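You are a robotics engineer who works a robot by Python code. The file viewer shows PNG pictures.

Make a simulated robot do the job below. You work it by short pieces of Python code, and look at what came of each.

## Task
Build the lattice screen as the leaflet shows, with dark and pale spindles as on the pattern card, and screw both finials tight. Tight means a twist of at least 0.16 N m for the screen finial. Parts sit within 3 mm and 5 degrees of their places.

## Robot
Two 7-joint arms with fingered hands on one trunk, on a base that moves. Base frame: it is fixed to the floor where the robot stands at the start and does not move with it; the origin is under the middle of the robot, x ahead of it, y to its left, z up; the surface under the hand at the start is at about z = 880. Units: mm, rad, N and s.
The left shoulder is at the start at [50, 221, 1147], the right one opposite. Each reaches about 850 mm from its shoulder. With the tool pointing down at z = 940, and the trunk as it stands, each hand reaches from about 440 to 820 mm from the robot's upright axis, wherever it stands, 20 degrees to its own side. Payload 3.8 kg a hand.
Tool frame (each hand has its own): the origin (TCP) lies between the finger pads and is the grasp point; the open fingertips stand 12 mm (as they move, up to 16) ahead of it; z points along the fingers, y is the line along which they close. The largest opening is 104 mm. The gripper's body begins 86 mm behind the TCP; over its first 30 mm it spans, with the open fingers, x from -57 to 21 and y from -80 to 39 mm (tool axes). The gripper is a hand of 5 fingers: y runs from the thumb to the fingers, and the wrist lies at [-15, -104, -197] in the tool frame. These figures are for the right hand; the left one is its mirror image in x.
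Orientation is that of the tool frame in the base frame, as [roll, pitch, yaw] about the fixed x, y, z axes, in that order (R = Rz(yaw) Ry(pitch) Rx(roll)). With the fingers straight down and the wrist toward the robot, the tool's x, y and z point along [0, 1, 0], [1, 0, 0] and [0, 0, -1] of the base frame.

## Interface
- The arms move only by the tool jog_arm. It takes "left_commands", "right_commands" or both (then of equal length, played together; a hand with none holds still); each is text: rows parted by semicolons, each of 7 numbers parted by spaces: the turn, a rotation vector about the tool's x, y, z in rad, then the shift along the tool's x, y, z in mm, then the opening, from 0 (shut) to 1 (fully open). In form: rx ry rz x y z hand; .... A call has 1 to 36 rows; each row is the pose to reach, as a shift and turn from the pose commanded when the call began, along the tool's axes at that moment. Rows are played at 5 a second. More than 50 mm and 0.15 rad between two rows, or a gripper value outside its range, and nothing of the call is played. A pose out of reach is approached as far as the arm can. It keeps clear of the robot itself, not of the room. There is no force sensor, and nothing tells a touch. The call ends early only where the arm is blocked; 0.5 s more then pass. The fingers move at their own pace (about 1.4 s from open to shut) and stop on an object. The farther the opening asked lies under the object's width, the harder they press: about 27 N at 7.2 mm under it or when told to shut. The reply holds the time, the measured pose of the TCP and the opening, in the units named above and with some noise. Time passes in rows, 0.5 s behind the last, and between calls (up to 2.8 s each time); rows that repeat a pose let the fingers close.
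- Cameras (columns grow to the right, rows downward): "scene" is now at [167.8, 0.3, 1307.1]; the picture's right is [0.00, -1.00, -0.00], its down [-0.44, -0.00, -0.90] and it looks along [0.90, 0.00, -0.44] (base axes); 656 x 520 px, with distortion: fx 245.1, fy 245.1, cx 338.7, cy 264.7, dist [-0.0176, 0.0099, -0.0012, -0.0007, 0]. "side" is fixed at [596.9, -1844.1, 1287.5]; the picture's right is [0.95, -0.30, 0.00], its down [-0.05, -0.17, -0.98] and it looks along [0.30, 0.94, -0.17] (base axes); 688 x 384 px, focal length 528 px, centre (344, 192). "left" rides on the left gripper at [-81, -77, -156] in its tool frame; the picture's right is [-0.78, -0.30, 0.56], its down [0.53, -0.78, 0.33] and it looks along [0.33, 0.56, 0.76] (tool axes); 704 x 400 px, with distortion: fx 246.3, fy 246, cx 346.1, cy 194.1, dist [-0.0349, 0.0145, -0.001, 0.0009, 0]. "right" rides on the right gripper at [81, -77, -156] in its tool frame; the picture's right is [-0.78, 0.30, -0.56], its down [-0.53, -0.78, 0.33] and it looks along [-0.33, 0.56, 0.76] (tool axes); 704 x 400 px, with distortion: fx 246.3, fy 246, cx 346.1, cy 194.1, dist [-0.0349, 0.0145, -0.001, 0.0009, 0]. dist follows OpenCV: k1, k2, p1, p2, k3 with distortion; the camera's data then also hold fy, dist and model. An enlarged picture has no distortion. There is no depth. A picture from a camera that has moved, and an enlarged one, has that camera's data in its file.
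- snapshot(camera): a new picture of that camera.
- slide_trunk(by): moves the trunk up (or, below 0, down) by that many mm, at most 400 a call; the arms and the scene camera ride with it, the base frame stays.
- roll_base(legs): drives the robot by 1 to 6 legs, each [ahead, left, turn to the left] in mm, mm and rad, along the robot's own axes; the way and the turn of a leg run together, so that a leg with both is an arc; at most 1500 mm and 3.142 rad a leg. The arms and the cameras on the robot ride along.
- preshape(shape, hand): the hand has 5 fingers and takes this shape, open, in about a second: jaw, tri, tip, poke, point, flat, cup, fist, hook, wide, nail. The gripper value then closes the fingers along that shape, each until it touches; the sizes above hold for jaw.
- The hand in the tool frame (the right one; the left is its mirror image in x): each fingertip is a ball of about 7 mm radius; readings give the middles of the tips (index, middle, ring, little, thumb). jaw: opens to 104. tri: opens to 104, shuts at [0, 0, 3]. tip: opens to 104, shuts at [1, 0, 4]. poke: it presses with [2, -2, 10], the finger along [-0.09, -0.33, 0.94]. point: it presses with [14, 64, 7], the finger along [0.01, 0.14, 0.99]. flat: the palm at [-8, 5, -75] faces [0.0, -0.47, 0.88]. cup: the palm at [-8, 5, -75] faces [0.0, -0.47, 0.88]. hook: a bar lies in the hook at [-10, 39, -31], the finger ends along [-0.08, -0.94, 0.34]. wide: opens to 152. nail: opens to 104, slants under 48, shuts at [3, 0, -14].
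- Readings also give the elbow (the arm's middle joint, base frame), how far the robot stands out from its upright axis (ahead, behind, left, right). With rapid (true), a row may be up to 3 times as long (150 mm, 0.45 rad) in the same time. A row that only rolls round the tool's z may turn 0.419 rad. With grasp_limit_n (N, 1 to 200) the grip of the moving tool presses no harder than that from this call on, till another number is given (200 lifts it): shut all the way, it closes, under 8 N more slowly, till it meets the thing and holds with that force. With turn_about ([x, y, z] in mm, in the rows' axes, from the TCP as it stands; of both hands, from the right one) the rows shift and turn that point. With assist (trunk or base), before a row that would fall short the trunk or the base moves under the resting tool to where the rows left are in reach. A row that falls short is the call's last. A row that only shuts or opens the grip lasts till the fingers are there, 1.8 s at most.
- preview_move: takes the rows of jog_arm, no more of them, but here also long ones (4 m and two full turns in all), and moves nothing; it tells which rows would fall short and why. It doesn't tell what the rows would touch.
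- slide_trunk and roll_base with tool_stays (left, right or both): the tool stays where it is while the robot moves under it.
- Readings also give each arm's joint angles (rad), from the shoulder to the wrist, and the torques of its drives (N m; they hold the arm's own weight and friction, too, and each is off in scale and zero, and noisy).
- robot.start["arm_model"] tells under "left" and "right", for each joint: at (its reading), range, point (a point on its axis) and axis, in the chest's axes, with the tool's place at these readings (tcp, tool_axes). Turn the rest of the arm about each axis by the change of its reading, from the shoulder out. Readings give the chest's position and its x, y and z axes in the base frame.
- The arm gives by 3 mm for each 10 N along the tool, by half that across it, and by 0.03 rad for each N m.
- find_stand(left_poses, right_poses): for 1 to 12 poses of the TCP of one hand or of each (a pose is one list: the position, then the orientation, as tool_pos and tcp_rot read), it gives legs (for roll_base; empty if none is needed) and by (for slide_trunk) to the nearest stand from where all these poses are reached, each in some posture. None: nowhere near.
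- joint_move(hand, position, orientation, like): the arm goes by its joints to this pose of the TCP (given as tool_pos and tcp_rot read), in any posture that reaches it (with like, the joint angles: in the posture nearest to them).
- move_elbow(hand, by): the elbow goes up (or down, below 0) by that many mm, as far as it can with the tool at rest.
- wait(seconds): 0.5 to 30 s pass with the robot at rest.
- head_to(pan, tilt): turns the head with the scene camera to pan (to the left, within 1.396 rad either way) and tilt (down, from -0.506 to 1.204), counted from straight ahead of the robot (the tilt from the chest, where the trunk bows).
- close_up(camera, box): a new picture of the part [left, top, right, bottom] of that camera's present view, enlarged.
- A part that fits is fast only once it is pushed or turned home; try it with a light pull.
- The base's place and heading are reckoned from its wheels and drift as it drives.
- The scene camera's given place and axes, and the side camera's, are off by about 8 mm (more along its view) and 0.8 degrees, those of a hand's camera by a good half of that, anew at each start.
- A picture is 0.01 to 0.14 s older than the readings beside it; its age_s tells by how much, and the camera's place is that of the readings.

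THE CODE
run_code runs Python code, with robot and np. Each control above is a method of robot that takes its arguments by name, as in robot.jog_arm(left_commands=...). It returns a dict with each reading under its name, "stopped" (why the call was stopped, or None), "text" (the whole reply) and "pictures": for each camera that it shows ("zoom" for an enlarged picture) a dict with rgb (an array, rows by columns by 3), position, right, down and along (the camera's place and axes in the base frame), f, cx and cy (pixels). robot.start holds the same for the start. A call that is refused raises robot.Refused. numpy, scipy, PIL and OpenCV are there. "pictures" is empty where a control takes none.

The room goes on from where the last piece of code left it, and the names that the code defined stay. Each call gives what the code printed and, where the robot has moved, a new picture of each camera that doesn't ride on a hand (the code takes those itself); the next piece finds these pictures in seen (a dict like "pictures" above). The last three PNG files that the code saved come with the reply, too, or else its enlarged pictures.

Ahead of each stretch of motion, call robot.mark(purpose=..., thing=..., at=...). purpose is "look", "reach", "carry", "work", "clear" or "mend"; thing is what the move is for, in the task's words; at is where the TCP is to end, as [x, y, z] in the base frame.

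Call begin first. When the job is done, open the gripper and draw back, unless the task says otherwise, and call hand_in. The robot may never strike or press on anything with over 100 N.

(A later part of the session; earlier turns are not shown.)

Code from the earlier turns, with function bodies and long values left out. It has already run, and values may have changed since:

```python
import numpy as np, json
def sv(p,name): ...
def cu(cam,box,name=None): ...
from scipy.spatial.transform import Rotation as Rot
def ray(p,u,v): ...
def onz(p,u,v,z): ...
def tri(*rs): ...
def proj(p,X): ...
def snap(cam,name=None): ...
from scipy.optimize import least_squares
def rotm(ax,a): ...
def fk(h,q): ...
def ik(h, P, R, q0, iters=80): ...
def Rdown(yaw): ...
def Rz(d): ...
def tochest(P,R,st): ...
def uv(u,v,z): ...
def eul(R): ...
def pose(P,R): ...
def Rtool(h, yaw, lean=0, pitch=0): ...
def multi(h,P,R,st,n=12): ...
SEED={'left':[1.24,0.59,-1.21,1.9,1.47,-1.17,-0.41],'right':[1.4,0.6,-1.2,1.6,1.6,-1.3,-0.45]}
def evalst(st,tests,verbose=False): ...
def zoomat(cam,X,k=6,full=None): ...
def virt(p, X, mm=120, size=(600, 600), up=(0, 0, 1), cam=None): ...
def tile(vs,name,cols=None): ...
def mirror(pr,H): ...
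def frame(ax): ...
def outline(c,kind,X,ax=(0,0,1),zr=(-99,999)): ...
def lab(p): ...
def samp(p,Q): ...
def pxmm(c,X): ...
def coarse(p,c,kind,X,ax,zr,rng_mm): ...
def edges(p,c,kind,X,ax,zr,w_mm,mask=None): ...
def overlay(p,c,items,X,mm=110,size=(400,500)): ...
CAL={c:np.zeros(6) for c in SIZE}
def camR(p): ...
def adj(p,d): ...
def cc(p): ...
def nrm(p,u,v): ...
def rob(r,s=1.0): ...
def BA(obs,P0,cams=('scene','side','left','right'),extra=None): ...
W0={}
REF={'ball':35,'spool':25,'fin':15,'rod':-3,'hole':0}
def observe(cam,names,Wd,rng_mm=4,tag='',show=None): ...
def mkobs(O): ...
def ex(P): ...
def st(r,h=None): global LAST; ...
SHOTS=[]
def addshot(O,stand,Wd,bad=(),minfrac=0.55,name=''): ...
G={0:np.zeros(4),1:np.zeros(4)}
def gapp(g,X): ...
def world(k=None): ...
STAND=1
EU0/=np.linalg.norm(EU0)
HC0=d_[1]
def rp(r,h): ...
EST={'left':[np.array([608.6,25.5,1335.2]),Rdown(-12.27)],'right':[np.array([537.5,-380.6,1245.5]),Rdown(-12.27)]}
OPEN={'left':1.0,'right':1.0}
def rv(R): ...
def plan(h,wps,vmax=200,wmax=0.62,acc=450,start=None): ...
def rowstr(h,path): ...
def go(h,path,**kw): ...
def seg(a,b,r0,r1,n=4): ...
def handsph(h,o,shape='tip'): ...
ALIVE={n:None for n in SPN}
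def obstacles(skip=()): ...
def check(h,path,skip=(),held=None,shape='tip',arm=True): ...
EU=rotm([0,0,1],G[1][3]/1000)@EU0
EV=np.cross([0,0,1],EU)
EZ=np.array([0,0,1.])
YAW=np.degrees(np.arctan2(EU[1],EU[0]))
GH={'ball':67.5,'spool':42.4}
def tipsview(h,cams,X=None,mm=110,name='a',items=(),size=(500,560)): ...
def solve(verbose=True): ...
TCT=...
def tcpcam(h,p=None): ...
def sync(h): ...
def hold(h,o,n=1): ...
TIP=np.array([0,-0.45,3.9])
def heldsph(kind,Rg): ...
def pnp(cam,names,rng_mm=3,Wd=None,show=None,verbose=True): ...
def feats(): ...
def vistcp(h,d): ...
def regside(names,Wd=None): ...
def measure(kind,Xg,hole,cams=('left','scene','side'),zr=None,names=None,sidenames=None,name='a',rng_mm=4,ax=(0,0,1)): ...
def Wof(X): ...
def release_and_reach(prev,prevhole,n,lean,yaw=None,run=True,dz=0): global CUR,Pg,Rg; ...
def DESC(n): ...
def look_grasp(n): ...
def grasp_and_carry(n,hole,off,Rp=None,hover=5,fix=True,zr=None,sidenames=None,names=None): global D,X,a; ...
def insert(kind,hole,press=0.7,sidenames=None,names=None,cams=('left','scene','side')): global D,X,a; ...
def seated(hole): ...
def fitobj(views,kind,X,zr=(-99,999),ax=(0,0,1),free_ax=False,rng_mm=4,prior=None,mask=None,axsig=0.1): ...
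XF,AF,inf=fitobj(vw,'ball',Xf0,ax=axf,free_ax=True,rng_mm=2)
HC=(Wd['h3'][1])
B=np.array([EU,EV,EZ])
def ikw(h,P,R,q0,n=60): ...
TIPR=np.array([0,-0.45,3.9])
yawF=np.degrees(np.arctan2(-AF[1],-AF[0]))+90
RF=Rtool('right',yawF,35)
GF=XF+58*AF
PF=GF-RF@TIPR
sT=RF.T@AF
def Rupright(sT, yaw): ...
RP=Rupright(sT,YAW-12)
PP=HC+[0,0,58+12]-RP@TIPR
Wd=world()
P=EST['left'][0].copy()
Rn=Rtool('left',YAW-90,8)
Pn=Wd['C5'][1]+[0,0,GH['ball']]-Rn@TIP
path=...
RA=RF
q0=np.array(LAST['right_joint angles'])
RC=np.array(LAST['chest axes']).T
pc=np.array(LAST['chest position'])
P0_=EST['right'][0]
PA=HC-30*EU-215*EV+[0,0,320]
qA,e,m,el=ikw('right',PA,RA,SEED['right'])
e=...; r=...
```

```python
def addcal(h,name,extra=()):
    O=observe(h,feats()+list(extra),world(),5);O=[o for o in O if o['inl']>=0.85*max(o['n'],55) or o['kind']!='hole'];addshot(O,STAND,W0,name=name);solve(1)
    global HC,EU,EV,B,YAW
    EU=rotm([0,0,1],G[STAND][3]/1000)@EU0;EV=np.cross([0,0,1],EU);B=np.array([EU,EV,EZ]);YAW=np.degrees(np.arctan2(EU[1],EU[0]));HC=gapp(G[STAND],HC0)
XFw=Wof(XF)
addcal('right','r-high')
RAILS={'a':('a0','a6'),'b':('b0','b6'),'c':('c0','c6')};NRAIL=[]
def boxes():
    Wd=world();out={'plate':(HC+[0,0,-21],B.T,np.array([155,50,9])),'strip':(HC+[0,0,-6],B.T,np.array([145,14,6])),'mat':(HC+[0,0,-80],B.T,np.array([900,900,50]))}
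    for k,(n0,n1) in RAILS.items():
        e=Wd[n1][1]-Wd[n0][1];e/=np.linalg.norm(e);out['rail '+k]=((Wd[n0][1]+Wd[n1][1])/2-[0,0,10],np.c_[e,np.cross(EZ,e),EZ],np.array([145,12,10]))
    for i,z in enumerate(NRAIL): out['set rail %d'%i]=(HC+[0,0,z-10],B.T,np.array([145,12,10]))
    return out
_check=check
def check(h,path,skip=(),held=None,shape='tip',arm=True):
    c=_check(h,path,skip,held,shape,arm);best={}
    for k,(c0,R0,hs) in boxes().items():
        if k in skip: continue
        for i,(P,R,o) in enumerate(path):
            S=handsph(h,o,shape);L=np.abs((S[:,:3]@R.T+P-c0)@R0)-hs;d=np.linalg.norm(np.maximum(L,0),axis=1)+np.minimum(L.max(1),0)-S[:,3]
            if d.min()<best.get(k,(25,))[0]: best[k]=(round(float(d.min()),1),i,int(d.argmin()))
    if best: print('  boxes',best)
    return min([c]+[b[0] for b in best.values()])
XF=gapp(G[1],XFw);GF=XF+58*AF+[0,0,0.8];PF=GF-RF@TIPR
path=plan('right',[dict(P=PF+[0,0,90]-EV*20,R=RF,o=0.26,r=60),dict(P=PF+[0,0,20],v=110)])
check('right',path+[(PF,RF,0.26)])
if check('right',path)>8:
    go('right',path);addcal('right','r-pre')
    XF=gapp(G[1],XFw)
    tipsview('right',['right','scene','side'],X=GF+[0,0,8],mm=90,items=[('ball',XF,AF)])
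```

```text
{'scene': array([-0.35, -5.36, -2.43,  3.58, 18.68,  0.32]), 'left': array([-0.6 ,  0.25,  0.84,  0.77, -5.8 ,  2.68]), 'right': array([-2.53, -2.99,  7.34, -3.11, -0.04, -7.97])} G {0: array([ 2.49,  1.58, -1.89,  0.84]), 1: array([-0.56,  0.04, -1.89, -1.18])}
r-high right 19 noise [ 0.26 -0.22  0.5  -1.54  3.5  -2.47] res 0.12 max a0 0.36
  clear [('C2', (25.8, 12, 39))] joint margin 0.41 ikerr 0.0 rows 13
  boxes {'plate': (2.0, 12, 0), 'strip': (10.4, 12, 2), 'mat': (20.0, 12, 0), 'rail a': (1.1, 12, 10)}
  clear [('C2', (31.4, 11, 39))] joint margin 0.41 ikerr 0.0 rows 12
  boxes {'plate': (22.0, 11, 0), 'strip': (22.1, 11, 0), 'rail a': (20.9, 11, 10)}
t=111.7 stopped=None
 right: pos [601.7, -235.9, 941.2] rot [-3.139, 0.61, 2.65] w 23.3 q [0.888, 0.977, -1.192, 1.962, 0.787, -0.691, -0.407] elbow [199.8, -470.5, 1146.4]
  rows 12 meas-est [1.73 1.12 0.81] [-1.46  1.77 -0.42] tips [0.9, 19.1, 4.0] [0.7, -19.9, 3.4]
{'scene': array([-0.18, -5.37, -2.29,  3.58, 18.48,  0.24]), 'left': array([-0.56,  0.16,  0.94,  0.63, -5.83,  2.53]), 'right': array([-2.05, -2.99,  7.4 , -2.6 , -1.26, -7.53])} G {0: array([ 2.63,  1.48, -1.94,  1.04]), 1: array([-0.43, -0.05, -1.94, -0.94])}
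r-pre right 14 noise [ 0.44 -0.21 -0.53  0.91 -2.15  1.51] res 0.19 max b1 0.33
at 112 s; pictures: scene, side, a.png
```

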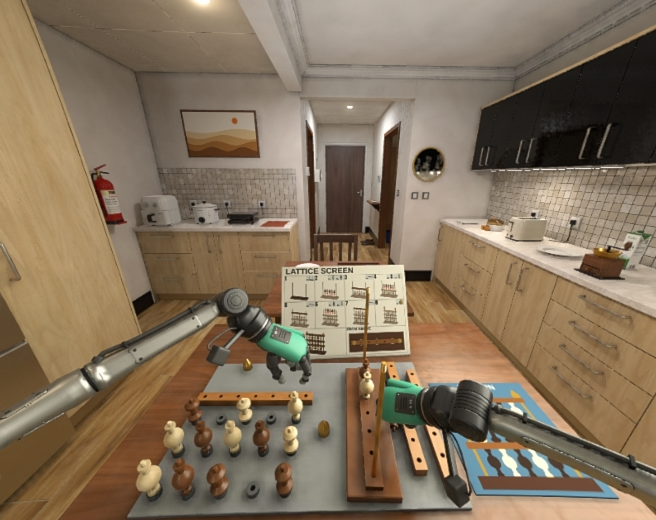

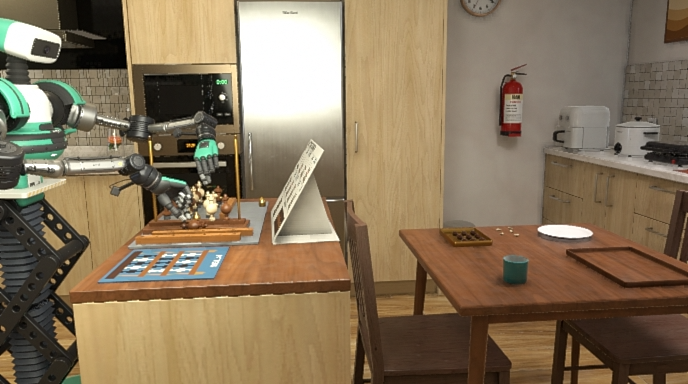

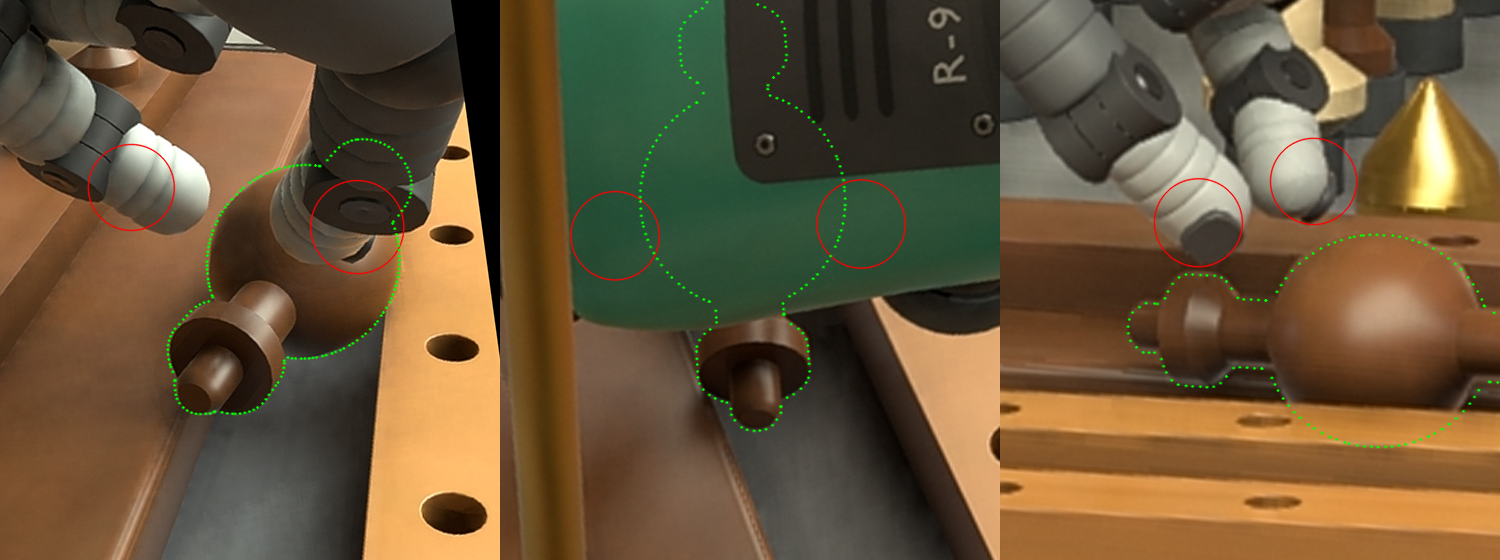

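```python
r=robot.wait(seconds=0.5);st(r,'right');print(r['right_fingertips'],r['left_fingertips'])
tipsview('right',['right','left','side'],X=GF+[0,0,8],mm=90,items=[('ball',XF,AF)])
```

```text
t=112.2 stopped=None
 right: pos [601.6, -235.7, 941.2] rot [-3.139, 0.607, 2.65] w 26.3 q [0.888, 0.977, -1.192, 1.963, 0.789, -0.691, -0.408] elbow [199.8, -470.5, 1146.4]
[[0.2, 19.9, 3.8], [-9.1, -4.3, -46.4], [-24.5, -6.4, -54.4], [-36.1, -7.4, -61.4], [0.2, -20.9, 2.9]] [[0.5, 21.6, 3.9], [8.8, -3.7, -47.5], [25.3, -6.9, -56.0], [35.3, -8.1, -61.9], [-0.3, -22.7, 2.9]]
at 112 s; pictures: scene, side, a.png
```

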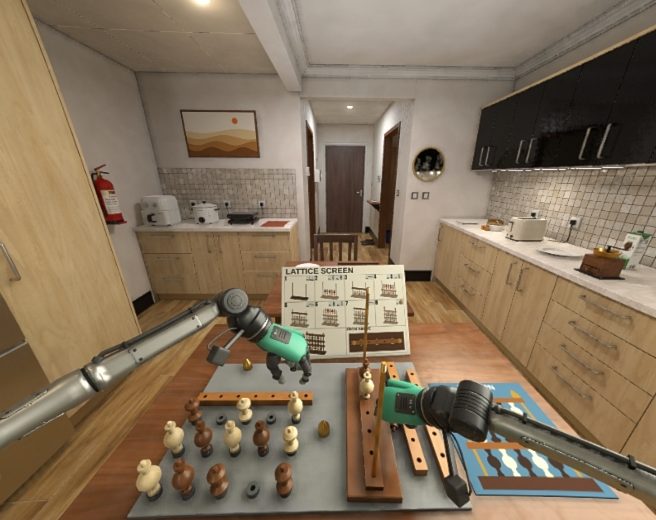

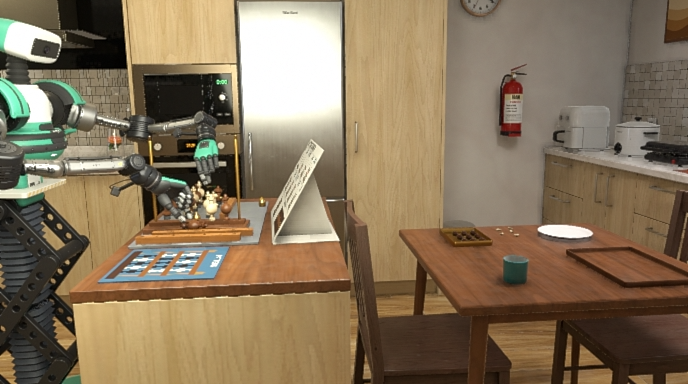

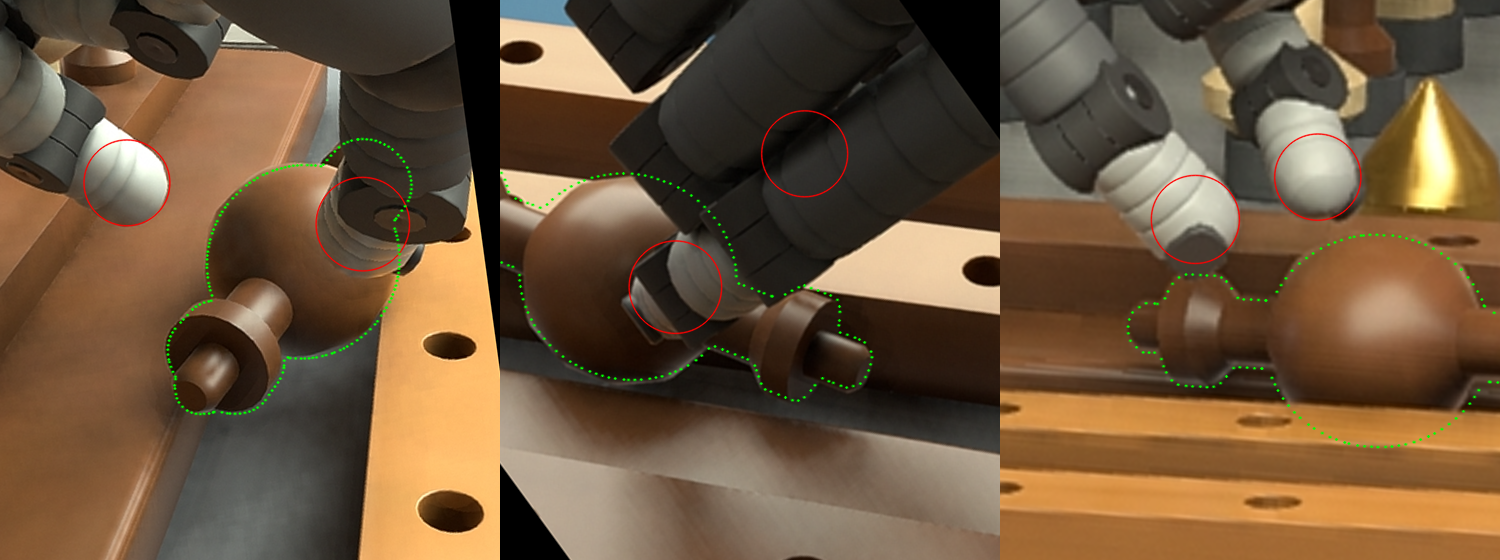

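```python
def refit_rail(g,cams,ref=None):
    # 2-D pose of a rail lying on the mat, cameras registered on the other features
    names=[n for n in feats() if n[0]==g];Wd=world();pts=[];mod=[]
    for cam in cams:
        d,_=pnp(cam,ref or [n for n in feats() if n[0]!=g]+(list(ALIVE) if cam=='scene' else []))
        for o in observe(cam,names,Wd,3):
            if o['inl']>=0.9*max(o['n'],55):
                c=adj(o['z'],d);dv=camR(c)@o['a'];z=Wd[o['name']][1][2];pts.append(Wof(c['position']+dv*(z-c['position'][2])/dv[2]));mod.append(W0[o['name']][1])
    pts=np.array(pts);mod=np.array(mod);c=mod.mean(0)
    s=least_squares(lambda x:((mod-c)@rotm([0,0,1],x[2]/1000).T+c+[x[0],x[1],0]-pts)[:,:2].ravel(),np.zeros(3),loss='soft_l1',f_scale=0.1);print('rail',g,len(pts),s.x,np.abs(s.fun).max())
    for n in W0:
        if n[0]==g and n[1:].isdigit(): W0[n]=('hole',(W0[n][1]-c)@rotm([0,0,1],s.x[2]/1000).T+c+[s.x[0],s.x[1],0])
refit_rail('a',['scene','left'])
for s in SHOTS[-2:]:
    for i,n in enumerate(s['names']): s['X'][i]=W0[n][1]+[0,0,REF[W0[n][0]]]
SHOTS.pop();addcal('right','r-pre2')
d,_=pnp('right',feats());P,R=vistcp('right',d);print(P-EST['right'][0],rv(R@EST['right'][1].T)*1000)
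XF=gapp(G[1],XFw);z=zoomat('right',XF+35*AF,k=5);dl,_=pnp('left',feats());zl=zoomat('left',XF+35*AF);zd=zoomat('side',XF+35*AF)
X2,A2,inf=fitobj([(z,adj(z,d)),(zl,adj(zl,dl))],'ball',XF,ax=AF,free_ax=True,rng_mm=1.5);print(X2-XF,(A2-AF)*100,inf['inl'],inf['n'])
```

```text
pnp scene 21 noise [-0.38  0.17 -0.28  0.25  0.36 -0.37] med 0.11 bad []
  pnp left 10 noise [-0.27 -0.84  0.7  -0.36 -0.4  -0.66] med 0.1 bad []
rail a 7 [-0.06 -0.32  1.85] 0.21112805378720623
{'scene': array([-0.42, -5.34, -2.5 ,  3.58, 18.81,  0.38]), 'left': array([-0.59,  0.32,  0.8 ,  0.87, -5.78,  2.78]), 'right': array([-2.42, -2.69,  7.28, -2.49, -0.97, -7.3 ])} G {0: array([ 2.38,  1.55, -1.88,  0.71]), 1: array([-0.59,  0.11, -1.88, -1.34])}
r-pre2 right 13 noise [ 0.19  0.12 -0.19  1.   -2.2   0.92] res 0.06 max h1 0.12
  pnp right 13 noise [ 0.34  0.16 -0.25  1.25 -2.83  1.22] med 0.04 bad []
[ 2.11  0.45 -1.33] [0.5  6.46 1.34]
  pnp left 13 noise [-0.15 -1.01  0.58 -0.44 -0.3  -0.62] med 0.09 bad []
[-0.07 -0.13 -0.04] [ 0.03  0.06 -0.01] 219 290
at 112 s; pictures: 661_zoom.png, 664_zoom.png, 666_zoom.png
```

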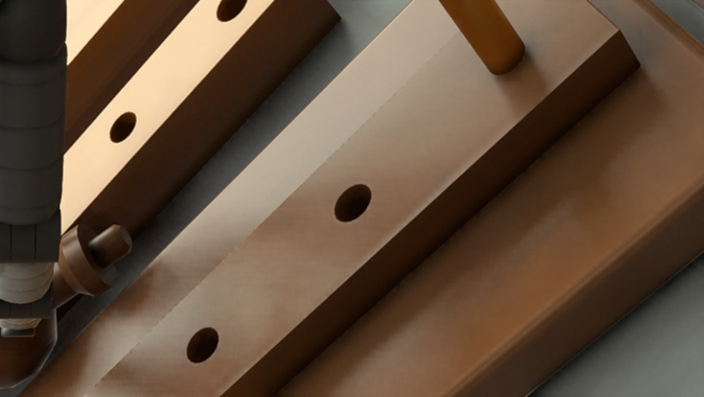

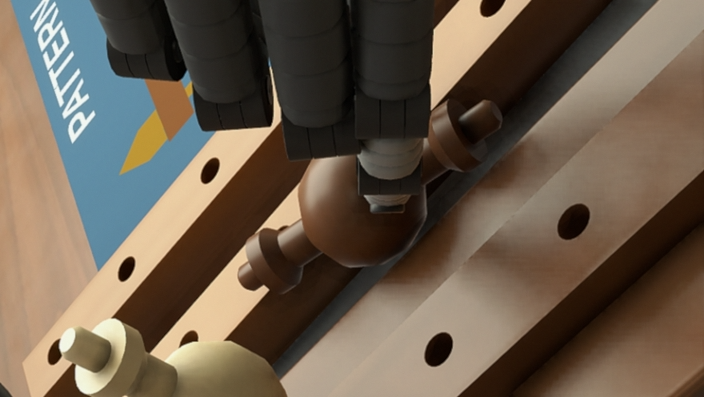

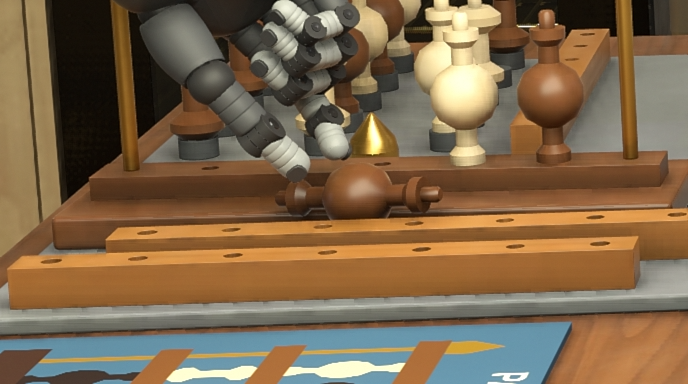

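```python
EST['right'][0]=P.copy();XF,AF=X2,A2
TIPR=np.array([0.2,-0.5,3.5]);GF=XF+58.5*AF+[0,0,0.5];PF=GF-RF@TIPR
path=plan('right',[dict(P=PF,v=40)]);path+=[path[-1]]
go('right',path)
d,_=pnp('right',feats());P,R=vistcp('right',d);T=np.array(LAST['right_fingertips'])[[0,4]].mean(0);e=P+R@T-(XF+58.5*AF);print('along, across, up',e@AF,e@np.cross(EZ,AF),e[2])
tipsview('right',['right','left','side'],X=GF,mm=80,items=[('ball',XF,AF)])
```

```text
t=113.2 stopped=None
 right: pos [599.2, -236.5, 920.2] rot [-3.139, 0.607, 2.65] w 26.3 q [0.853, 0.969, -1.203, 1.939, 0.749, -0.654, -0.401] elbow [197.2, -470.3, 1141.8]
  rows 4 meas-est [-0.58  0.45  0.39] [-0.05  4.41 -0.42] tips [0.2, 19.9, 3.8] [0.2, -20.9, 2.9]
  pnp right 12 noise [ 1.39  0.67  0.68  3.27 -0.39  0.97] med 0.03 bad []
along, across, up -0.11679758183915698 -0.2747084248560559 1.6766147777935885
at 113 s; pictures: scene, side, a.png
```

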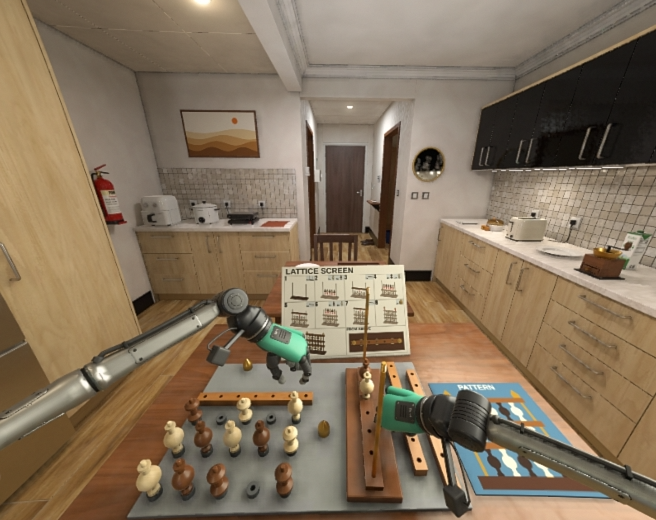

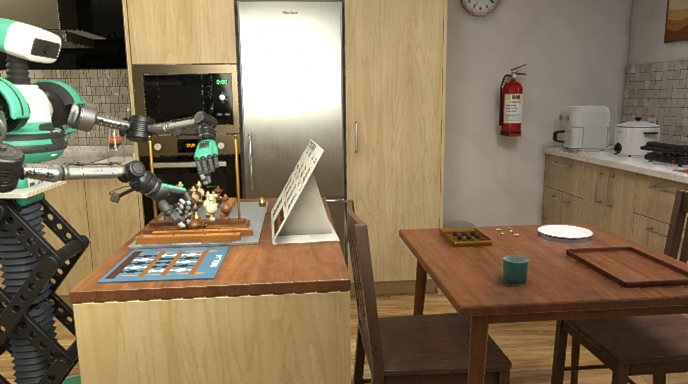

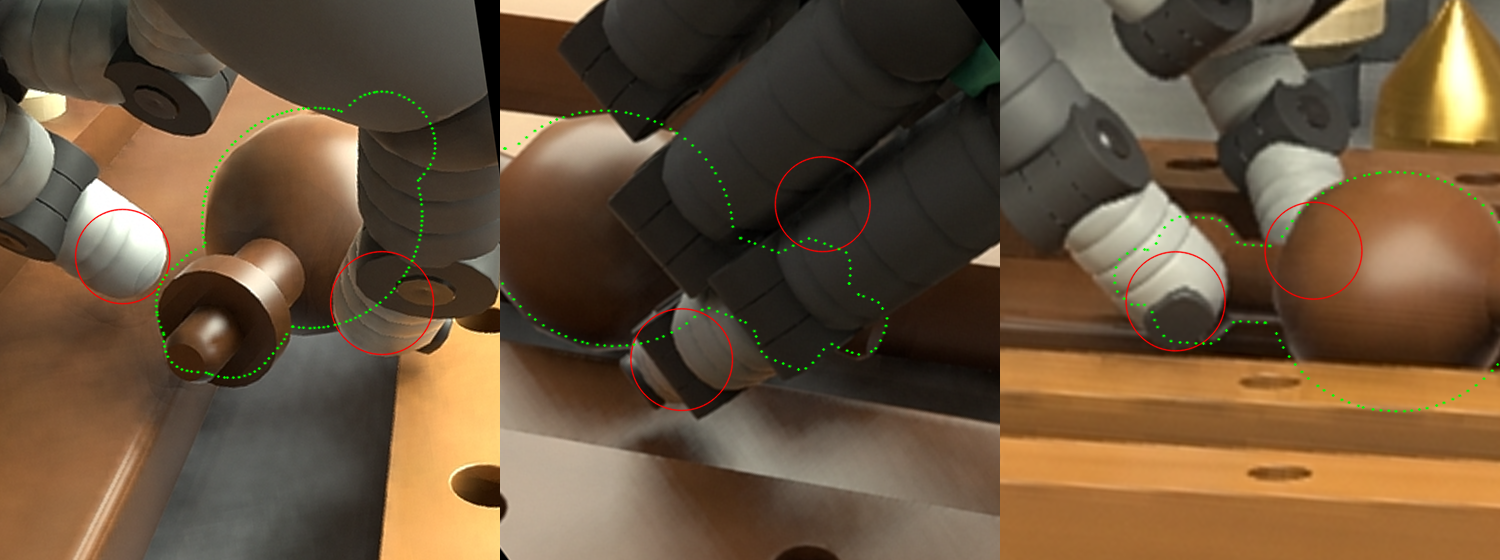

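```python
Pq=EST['right'][0]+[0,0,-1.2]
path=[(Pq,RF,OPEN['right']),(Pq,RF,0.0)];OPEN['right']=0
path+=plan('right',[dict(P=Pq+[0,0,45]-EV*8,v=50)],start=(Pq,RF));path+=[path[-1]]
go('right',path,grasp_limit_n=8)
Xg=XF+[0,0,45]-EV*8
tipsview('right',['right','left','side'],X=Xg+35*AF,mm=120,items=[('ball',Xg,AF)])
```

```text
t=116.1 stopped=None
 right: pos [596.8, -245.9, 963.0] rot [-3.139, 0.607, 2.65] w 3.4 q [0.918, 1.026, -1.168, 2.005, 0.86, -0.717, -0.436] elbow [191.5, -478.6, 1159.9]
  rows 9 meas-est [-1.   -1.2  -0.61] [-0.05  4.41 -0.42] tips [0.9, 7.9, 4.0] [-0.2, -11.3, 1.9]
at 116 s; pictures: scene, side, a.png
```

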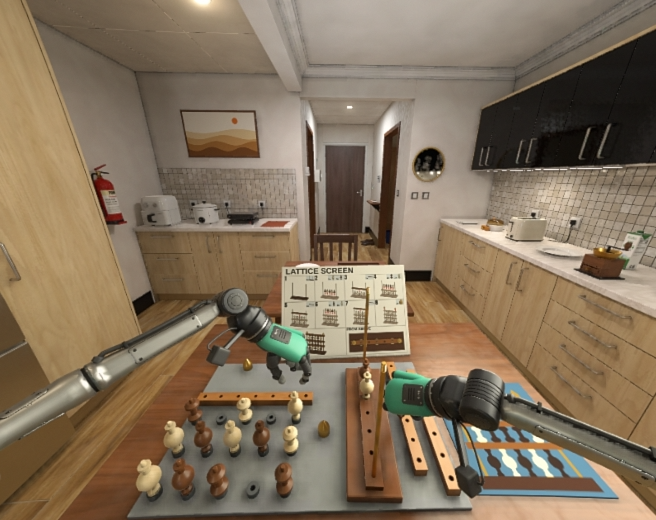

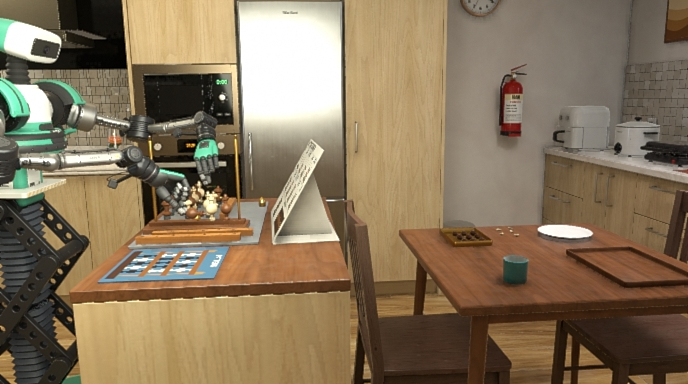

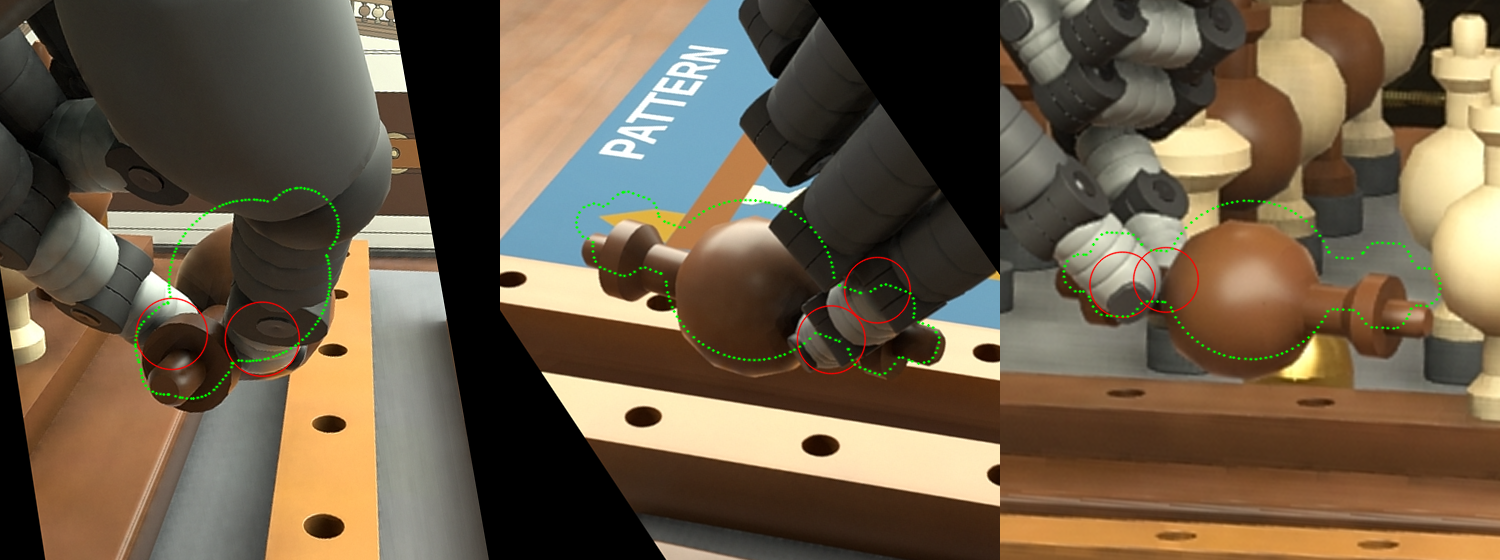

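```python
def heldfit(h,kind,Xg,Ag,cams,name='a',rng_mm=5,zr=(-9,99),ref=35,mm=110):
    vw=[];D={}
    for cam in cams:
        D[cam]=CAL['side'] if cam=='side' else pnp(cam,feats())[0];z=zoomat(cam,Xg+ref*Ag,k=4 if cam==h else 6);vw.append((z,adj(z,D[cam])))
    X,A,inf=fitobj(vw,kind,Xg,ax=Ag,free_ax=True,rng_mm=rng_mm,zr=zr,axsig=0.3);X,A,inf=fitobj(vw,kind,X,ax=A,free_ax=True,rng_mm=0,zr=zr,axsig=0.3)
    tile([overlay(z,c,[(kind,X,A)],X+ref*A,mm,(520,520)) for z,c in vw],name)
    P,R=vistcp(h,D[h]);print('  fit',inf['inl'],inf['n'],'origin in tool',R.T@(X-P),'axis in tool',R.T@A*100,'vis-est',P-EST[h][0])
    return X,A,P,R
Ag=AF+[0,0,0.05];Ag/=np.linalg.norm(Ag)
X,A,P,R=heldfit('right','ball',Xg+[0,0,-6],Ag,['right','left','side'],zr=(-9,50))
T=np.array(LAST['right_fingertips'])[[0,4]].mean(0);e=P+R@T-X;print('pinch along axis',e@A,'off axis in tool',R.T@(e-A*(e@A)))
```

```text
pnp right 16 noise [-0.21  1.64  0.43  1.76 -1.99 -0.26] med 0.05 bad []
  pnp left 16 noise [-0.01 -1.08  0.49 -0.19 -0.44 -0.49] med 0.07 bad []
  fit 165 291 origin in tool [-45.16  -0.35  37.33] axis in tool [ 81.83  -2.67 -57.41] vis-est [ 0.19 -1.79 -0.64]
pinch along axis 57.01647277775608 off axis in tool [-1.15  0.18 -1.64]
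at 116 s; pictures: a.png
```

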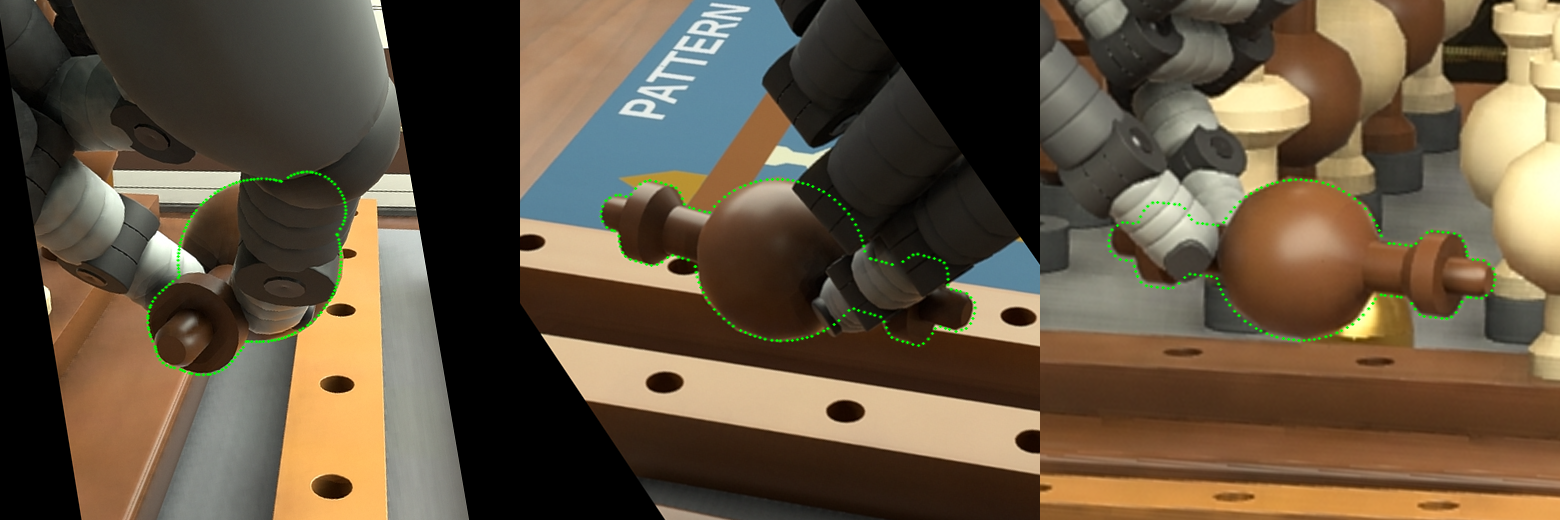

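```python
oT=R.T@(X-P);sT=R.T@A;EST['right'][0]=P.copy()
Wd=world();hole=Wd['h3'][1];RP=Rupright(sT,YAW-12);PP=hole+[0,0,9+6]-RP@oT
held=np.array([np.r_[oT+sT*z,r] for z,r in [(75,4.5),(67,9.5),(35,17.5),(3,9.5),(-5,4.5)]])
Rm=Rot.from_rotvec(rv(RP@RF.T)*0.25).as_matrix()@RF
path=plan('right',[dict(P=P+[0,0,45]-EV*20,R=Rm,r=40),dict(P=PP-EV*80+[0,0,22]-EU*8,R=RP,r=35),dict(P=PP+[0,0,10]-EV*3,v=90,r=10),dict(P=PP,v=40)],wmax=0.55);path+=[path[-1]]*2
c=check('right',path,held=held)
print([round(float((p_+R_@(oT-9*sT))[2]-HC[2])) for p_,R_,_ in path])
check('right',[(PP-[0,0,15],RP,0.24)],arm=False)
print(robot.preview_move(right_commands=rowstr('right',path))['text'])
```

```text
clear [('C2', (11.1, 26, 68))] joint margin 0.51 ikerr 0.0 rows 27
[40, 44, 49, 54, 57, 57, 55, 51, 47, 44, 40, 37, 35, 32, 30, 29, 28, 27, 27, 26, 23, 20, 17, 12, 6, 6, 6]
  clear [('C2', (6.2, 0, 0)), ('rn', (27.6, 0, 65))] joint margin 9.0 ikerr 0.0 rows 1
every row is in reach
right fingertips at the last pose, as now bent (base frame): [[643.0, -191.0, 993.0], [608.0, -235.0, 1020.0], [600.0, -248.0, 1011.0], [593.0, -258.0, 1004.0], [623.0, -183.0, 993.0]]
at 116 s; pictures: scene, side
```

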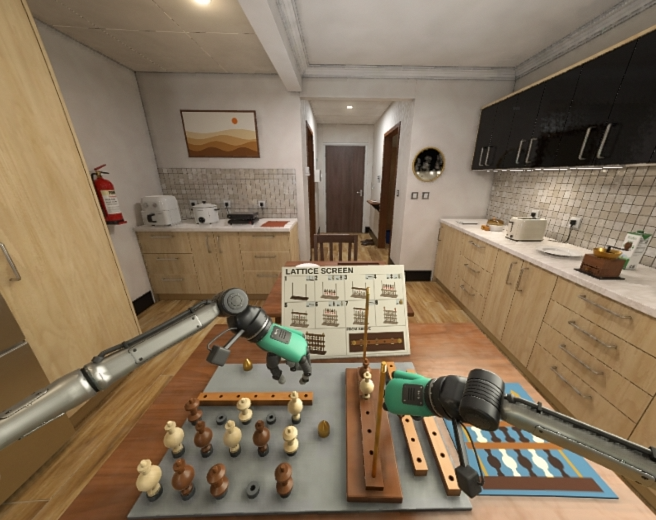

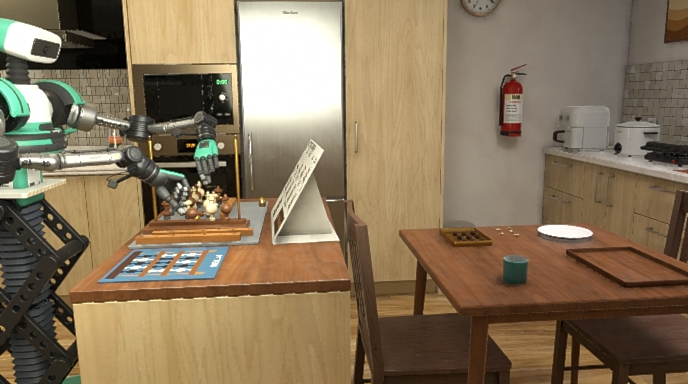

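```python
go('right',path)
X,a,D=measure('ball',hole+[0,0,15],hole,cams=('left','scene','side'),zr=(-9,50),rng_mm=7)
```

```text
t=121.6 stopped=None
 right: pos [635.2, -188.8, 996.1] rot [-3.095, -0.96, 1.076] w 3.4 q [0.548, 0.86, -0.785, 1.913, 0.688, -0.588, 1.494] elbow [174.8, -448.7, 1092.4]
  rows 27 meas-est [-0.16  3.29  3.15] [ 1.32 -0.66  3.02] tips [0.7, 9.8, 4.5] [0.6, -11.0, 2.7]
  pnp left 15 noise [-0.02 -1.22  0.46 -0.64 -0.58 -0.28] med 0.07 bad []
  pnp scene 13 noise [-0.01 -0.12 -0.3  -0.22  0.14  0.15] med 0.05 bad []
  side ['h1', 'h2', 'h3'] [-0.26  0.03 -0.08] spread mm [0.15 0.13 0.05]
  fit2 152 / 222 tilt u,v deg [3.15 1.92] tip-hole u,v,z [-4.44  1.73  8.38]
  fit3 182 / 313 tilt u,v deg [3.06 1.93] tip-hole u,v,z [-4.45  1.76  8.45]
at 122 s; pictures: scene, side, a.png
```

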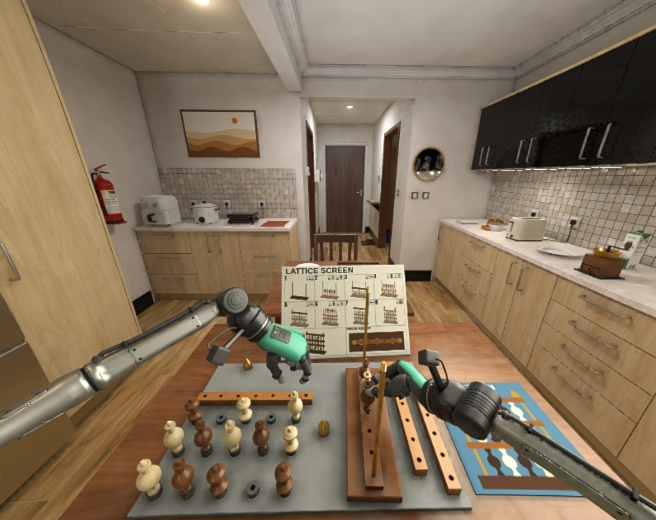

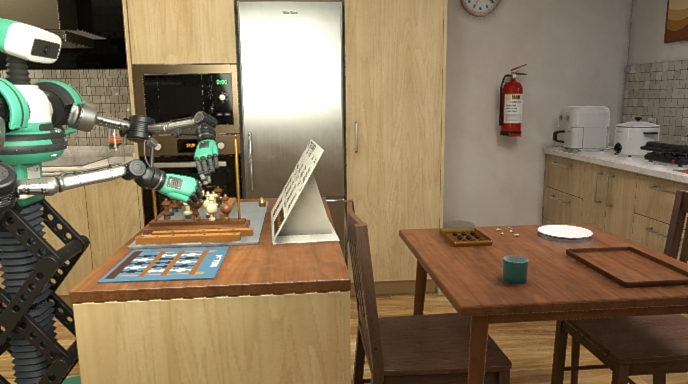

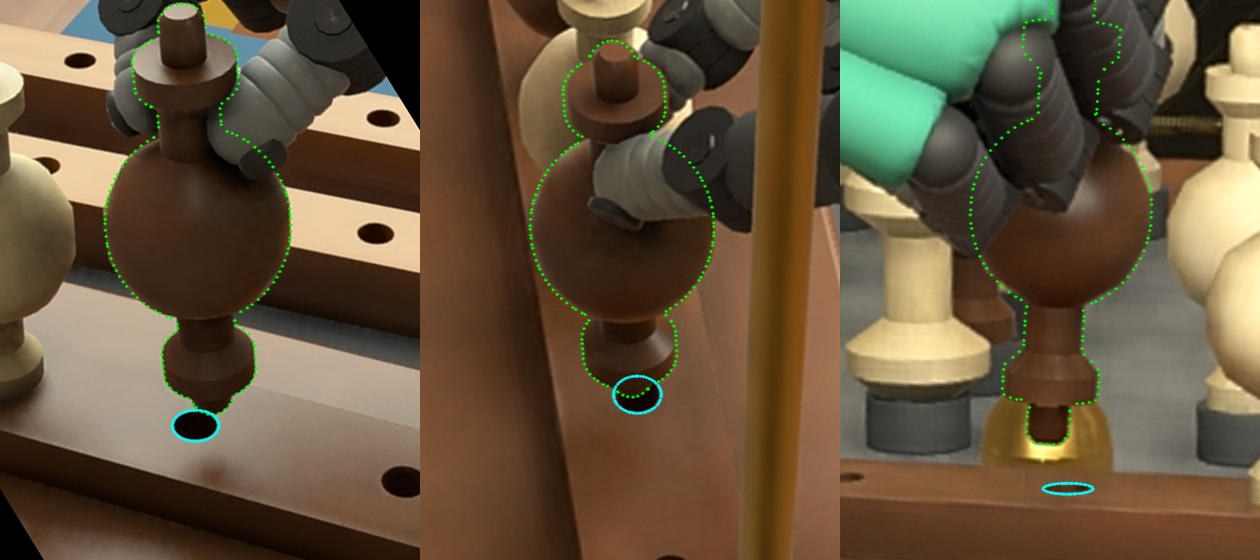

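```python
def align(h,hole,height,straighten=True,v=25,settle=2):
    tip=X-9*a;P,R=EST[h];w=np.cross(a,EZ) if straighten else np.zeros(3);Q=Rot.from_rotvec(w).as_matrix()
    Pn=hole+[0,0,height]+Q@(P-tip);path=plan(h,[dict(P=Pn,R=Q@R,v=v)]);return go(h,path+[path[-1]]*settle)
align('right',hole,2.2)
X,a,D=measure('ball',hole+[0,0,11],hole,zr=(-9,50),rng_mm=3)
```

```text
t=122.9 stopped=None
 right: pos [634.3, -195.2, 988.3] rot [3.108, -1.001, 1.139] w 3.1 q [0.485, 0.864, -0.761, 1.902, 0.63, -0.494, 1.504] elbow [166.1, -447.5, 1086.0]
  rows 6 meas-est [-1.04  0.96  1.66] [-1.51  1.19 -0.62] tips [0.7, 9.8, 4.5] [-0.5, -11.2, 3.0]
  pnp left 15 noise [-0.02 -1.29  0.57 -0.66 -0.45 -0.35] med 0.07 bad []
  pnp scene 14 noise [-0.06 -0.03 -0.35 -0.01  0.19  0.03] med 0.06 bad []
  side ['h1', 'h2', 'h3'] [-0.26  0.02 -0.08] spread mm [0.23 0.14 0.06]
  fit2 168 / 230 tilt u,v deg [-1.75  0.8 ] tip-hole u,v,z [ 1.49 -1.94  1.6 ]
  fit3 193 / 324 tilt u,v deg [-1.87  0.81] tip-hole u,v,z [ 1.5  -1.93  1.64]
at 123 s; pictures: scene, side, a.png
```

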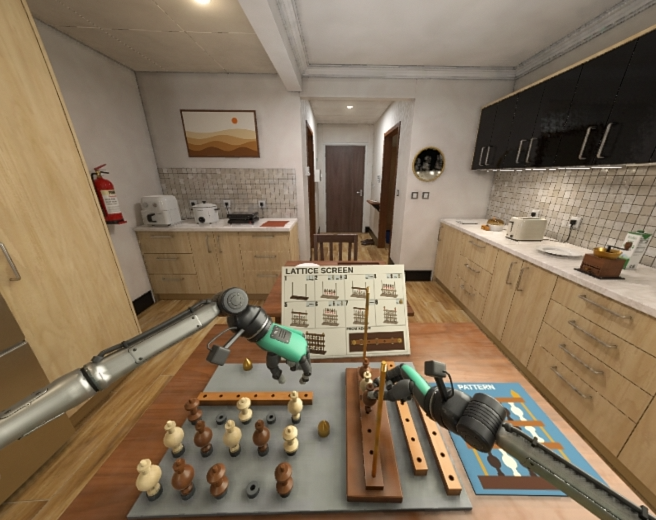

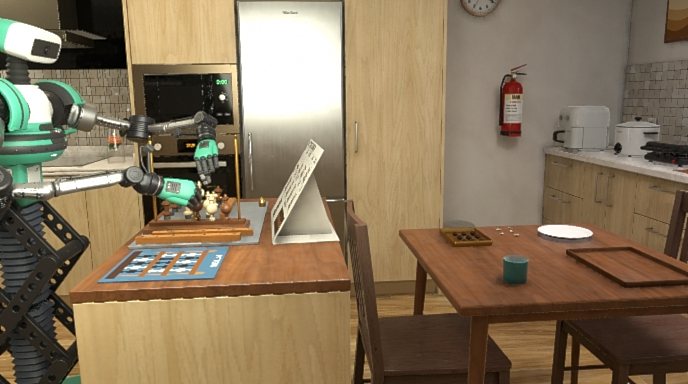

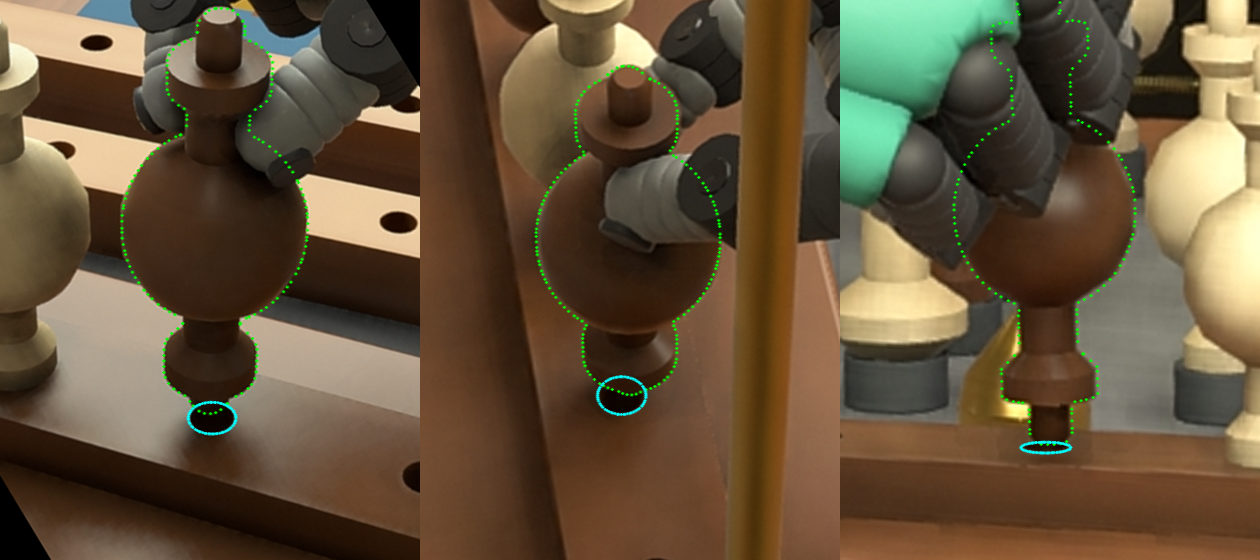

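```python
align('right',hole,1.2,straighten=False,v=12)
X,a,D=measure('ball',hole+[0,0,10],hole,zr=(-9,50),rng_mm=3,ax=a)
```

```text
t=123.8 stopped=None
 right: pos [632.2, -192.6, 987.5] rot [3.111, -0.999, 1.136] w 3.1 q [0.476, 0.86, -0.757, 1.909, 0.618, -0.497, 1.511] elbow [164.0, -446.8, 1087.6]
  rows 4 meas-est [-2.16  1.31  1.3 ] [-2.65  3.5  -1.1 ] tips [0.7, 9.8, 4.5] [-0.5, -11.2, 3.0]
  pnp left 13 noise [-0.02 -1.16  0.55 -0.59 -0.47 -0.34] med 0.08 bad []
  pnp scene 12 noise [-0.1  -0.01 -0.3  -0.08  0.2   0.01] med 0.05 bad []
  side ['h1', 'h2', 'h3'] [-0.26  0.02 -0.08] spread mm [0.19 0.25 0.05]
  fit2 155 / 225 tilt u,v deg [-1.61  0.75] tip-hole u,v,z [-0.88 -0.46  0.61]
  fit3 194 / 324 tilt u,v deg [-1.69  0.78] tip-hole u,v,z [-0.88 -0.45  0.63]
at 124 s; pictures: scene, side, a.png
```

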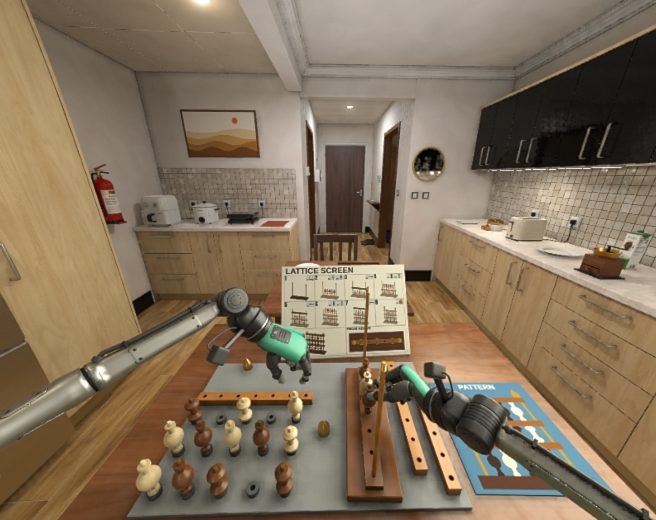

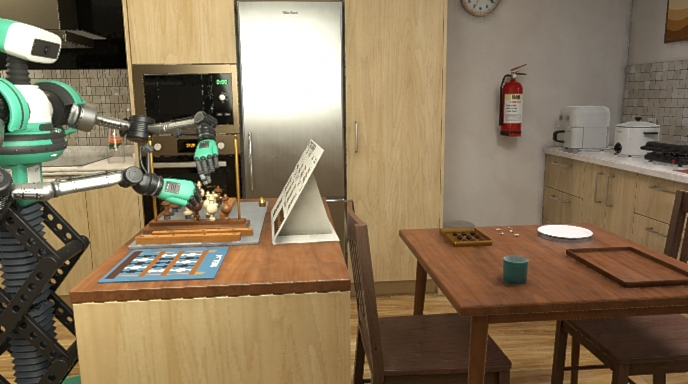

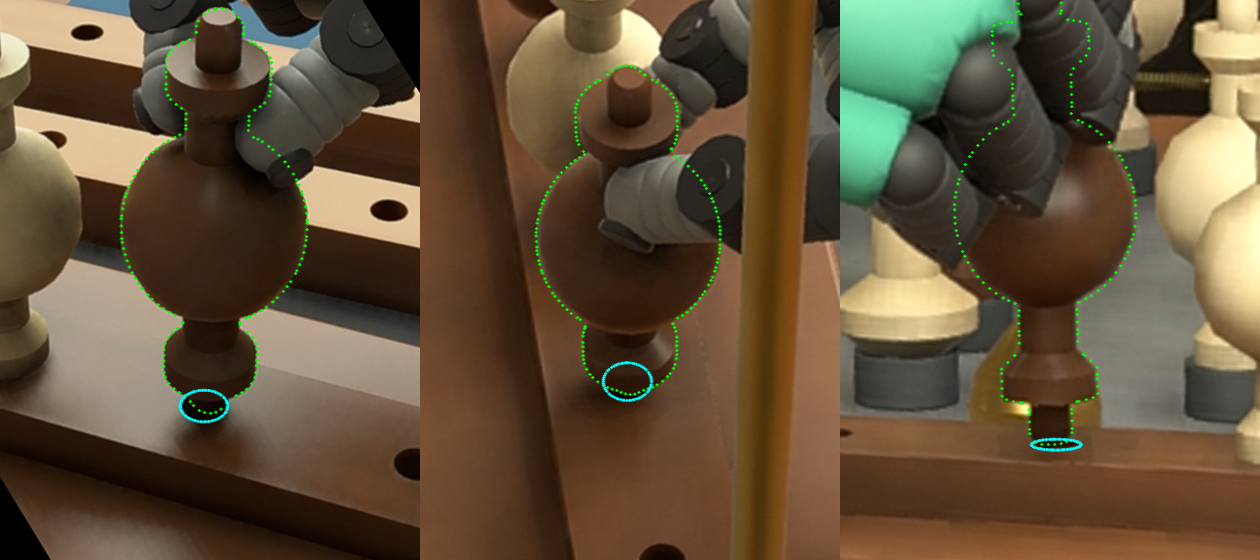

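```python
P,R=EST['right'];d=0.65*EU+0.35*EV
go('right',[(P+d+[0,0,-0.4],R,0),(P+d+[0,0,-2],R,0),(P+d+[0,0,-3.6],R,0)])
X,a,D=measure('ball',hole+[0,0,6],hole,zr=(-2,50),rng_mm=3,ax=a)
```

```text
t=124.7 stopped=None
 right: pos [632.1, -192.2, 984.7] rot [3.111, -0.999, 1.136] w 3.1 q [0.475, 0.859, -0.759, 1.902, 0.616, -0.49, 1.508] elbow [162.1, -442.1, 1085.7]
  rows 3 meas-est [-2.98  1.53  2.1 ] [-2.65  3.5  -1.1 ] tips [0.7, 9.8, 4.5] [-0.5, -11.2, 3.0]
  pnp left 13 noise [-0.17 -0.95  0.54 -0.27 -0.33 -0.56] med 0.08 bad []
  pnp scene 12 noise [-0.17  0.01 -0.25 -0.16  0.21 -0.01] med 0.05 bad []
  side ['h1', 'h2', 'h3'] [-0.27  0.01 -0.08] spread mm [0.23 0.12 0.05]
  fit2 151 / 212 tilt u,v deg [-1.5   0.87] tip-hole u,v,z [-0.39 -0.47 -2.05]
  fit3 182 / 292 tilt u,v deg [-1.91  0.9 ] tip-hole u,v,z [-0.28 -0.46 -2.01]
at 125 s; pictures: scene, side, a.png
```

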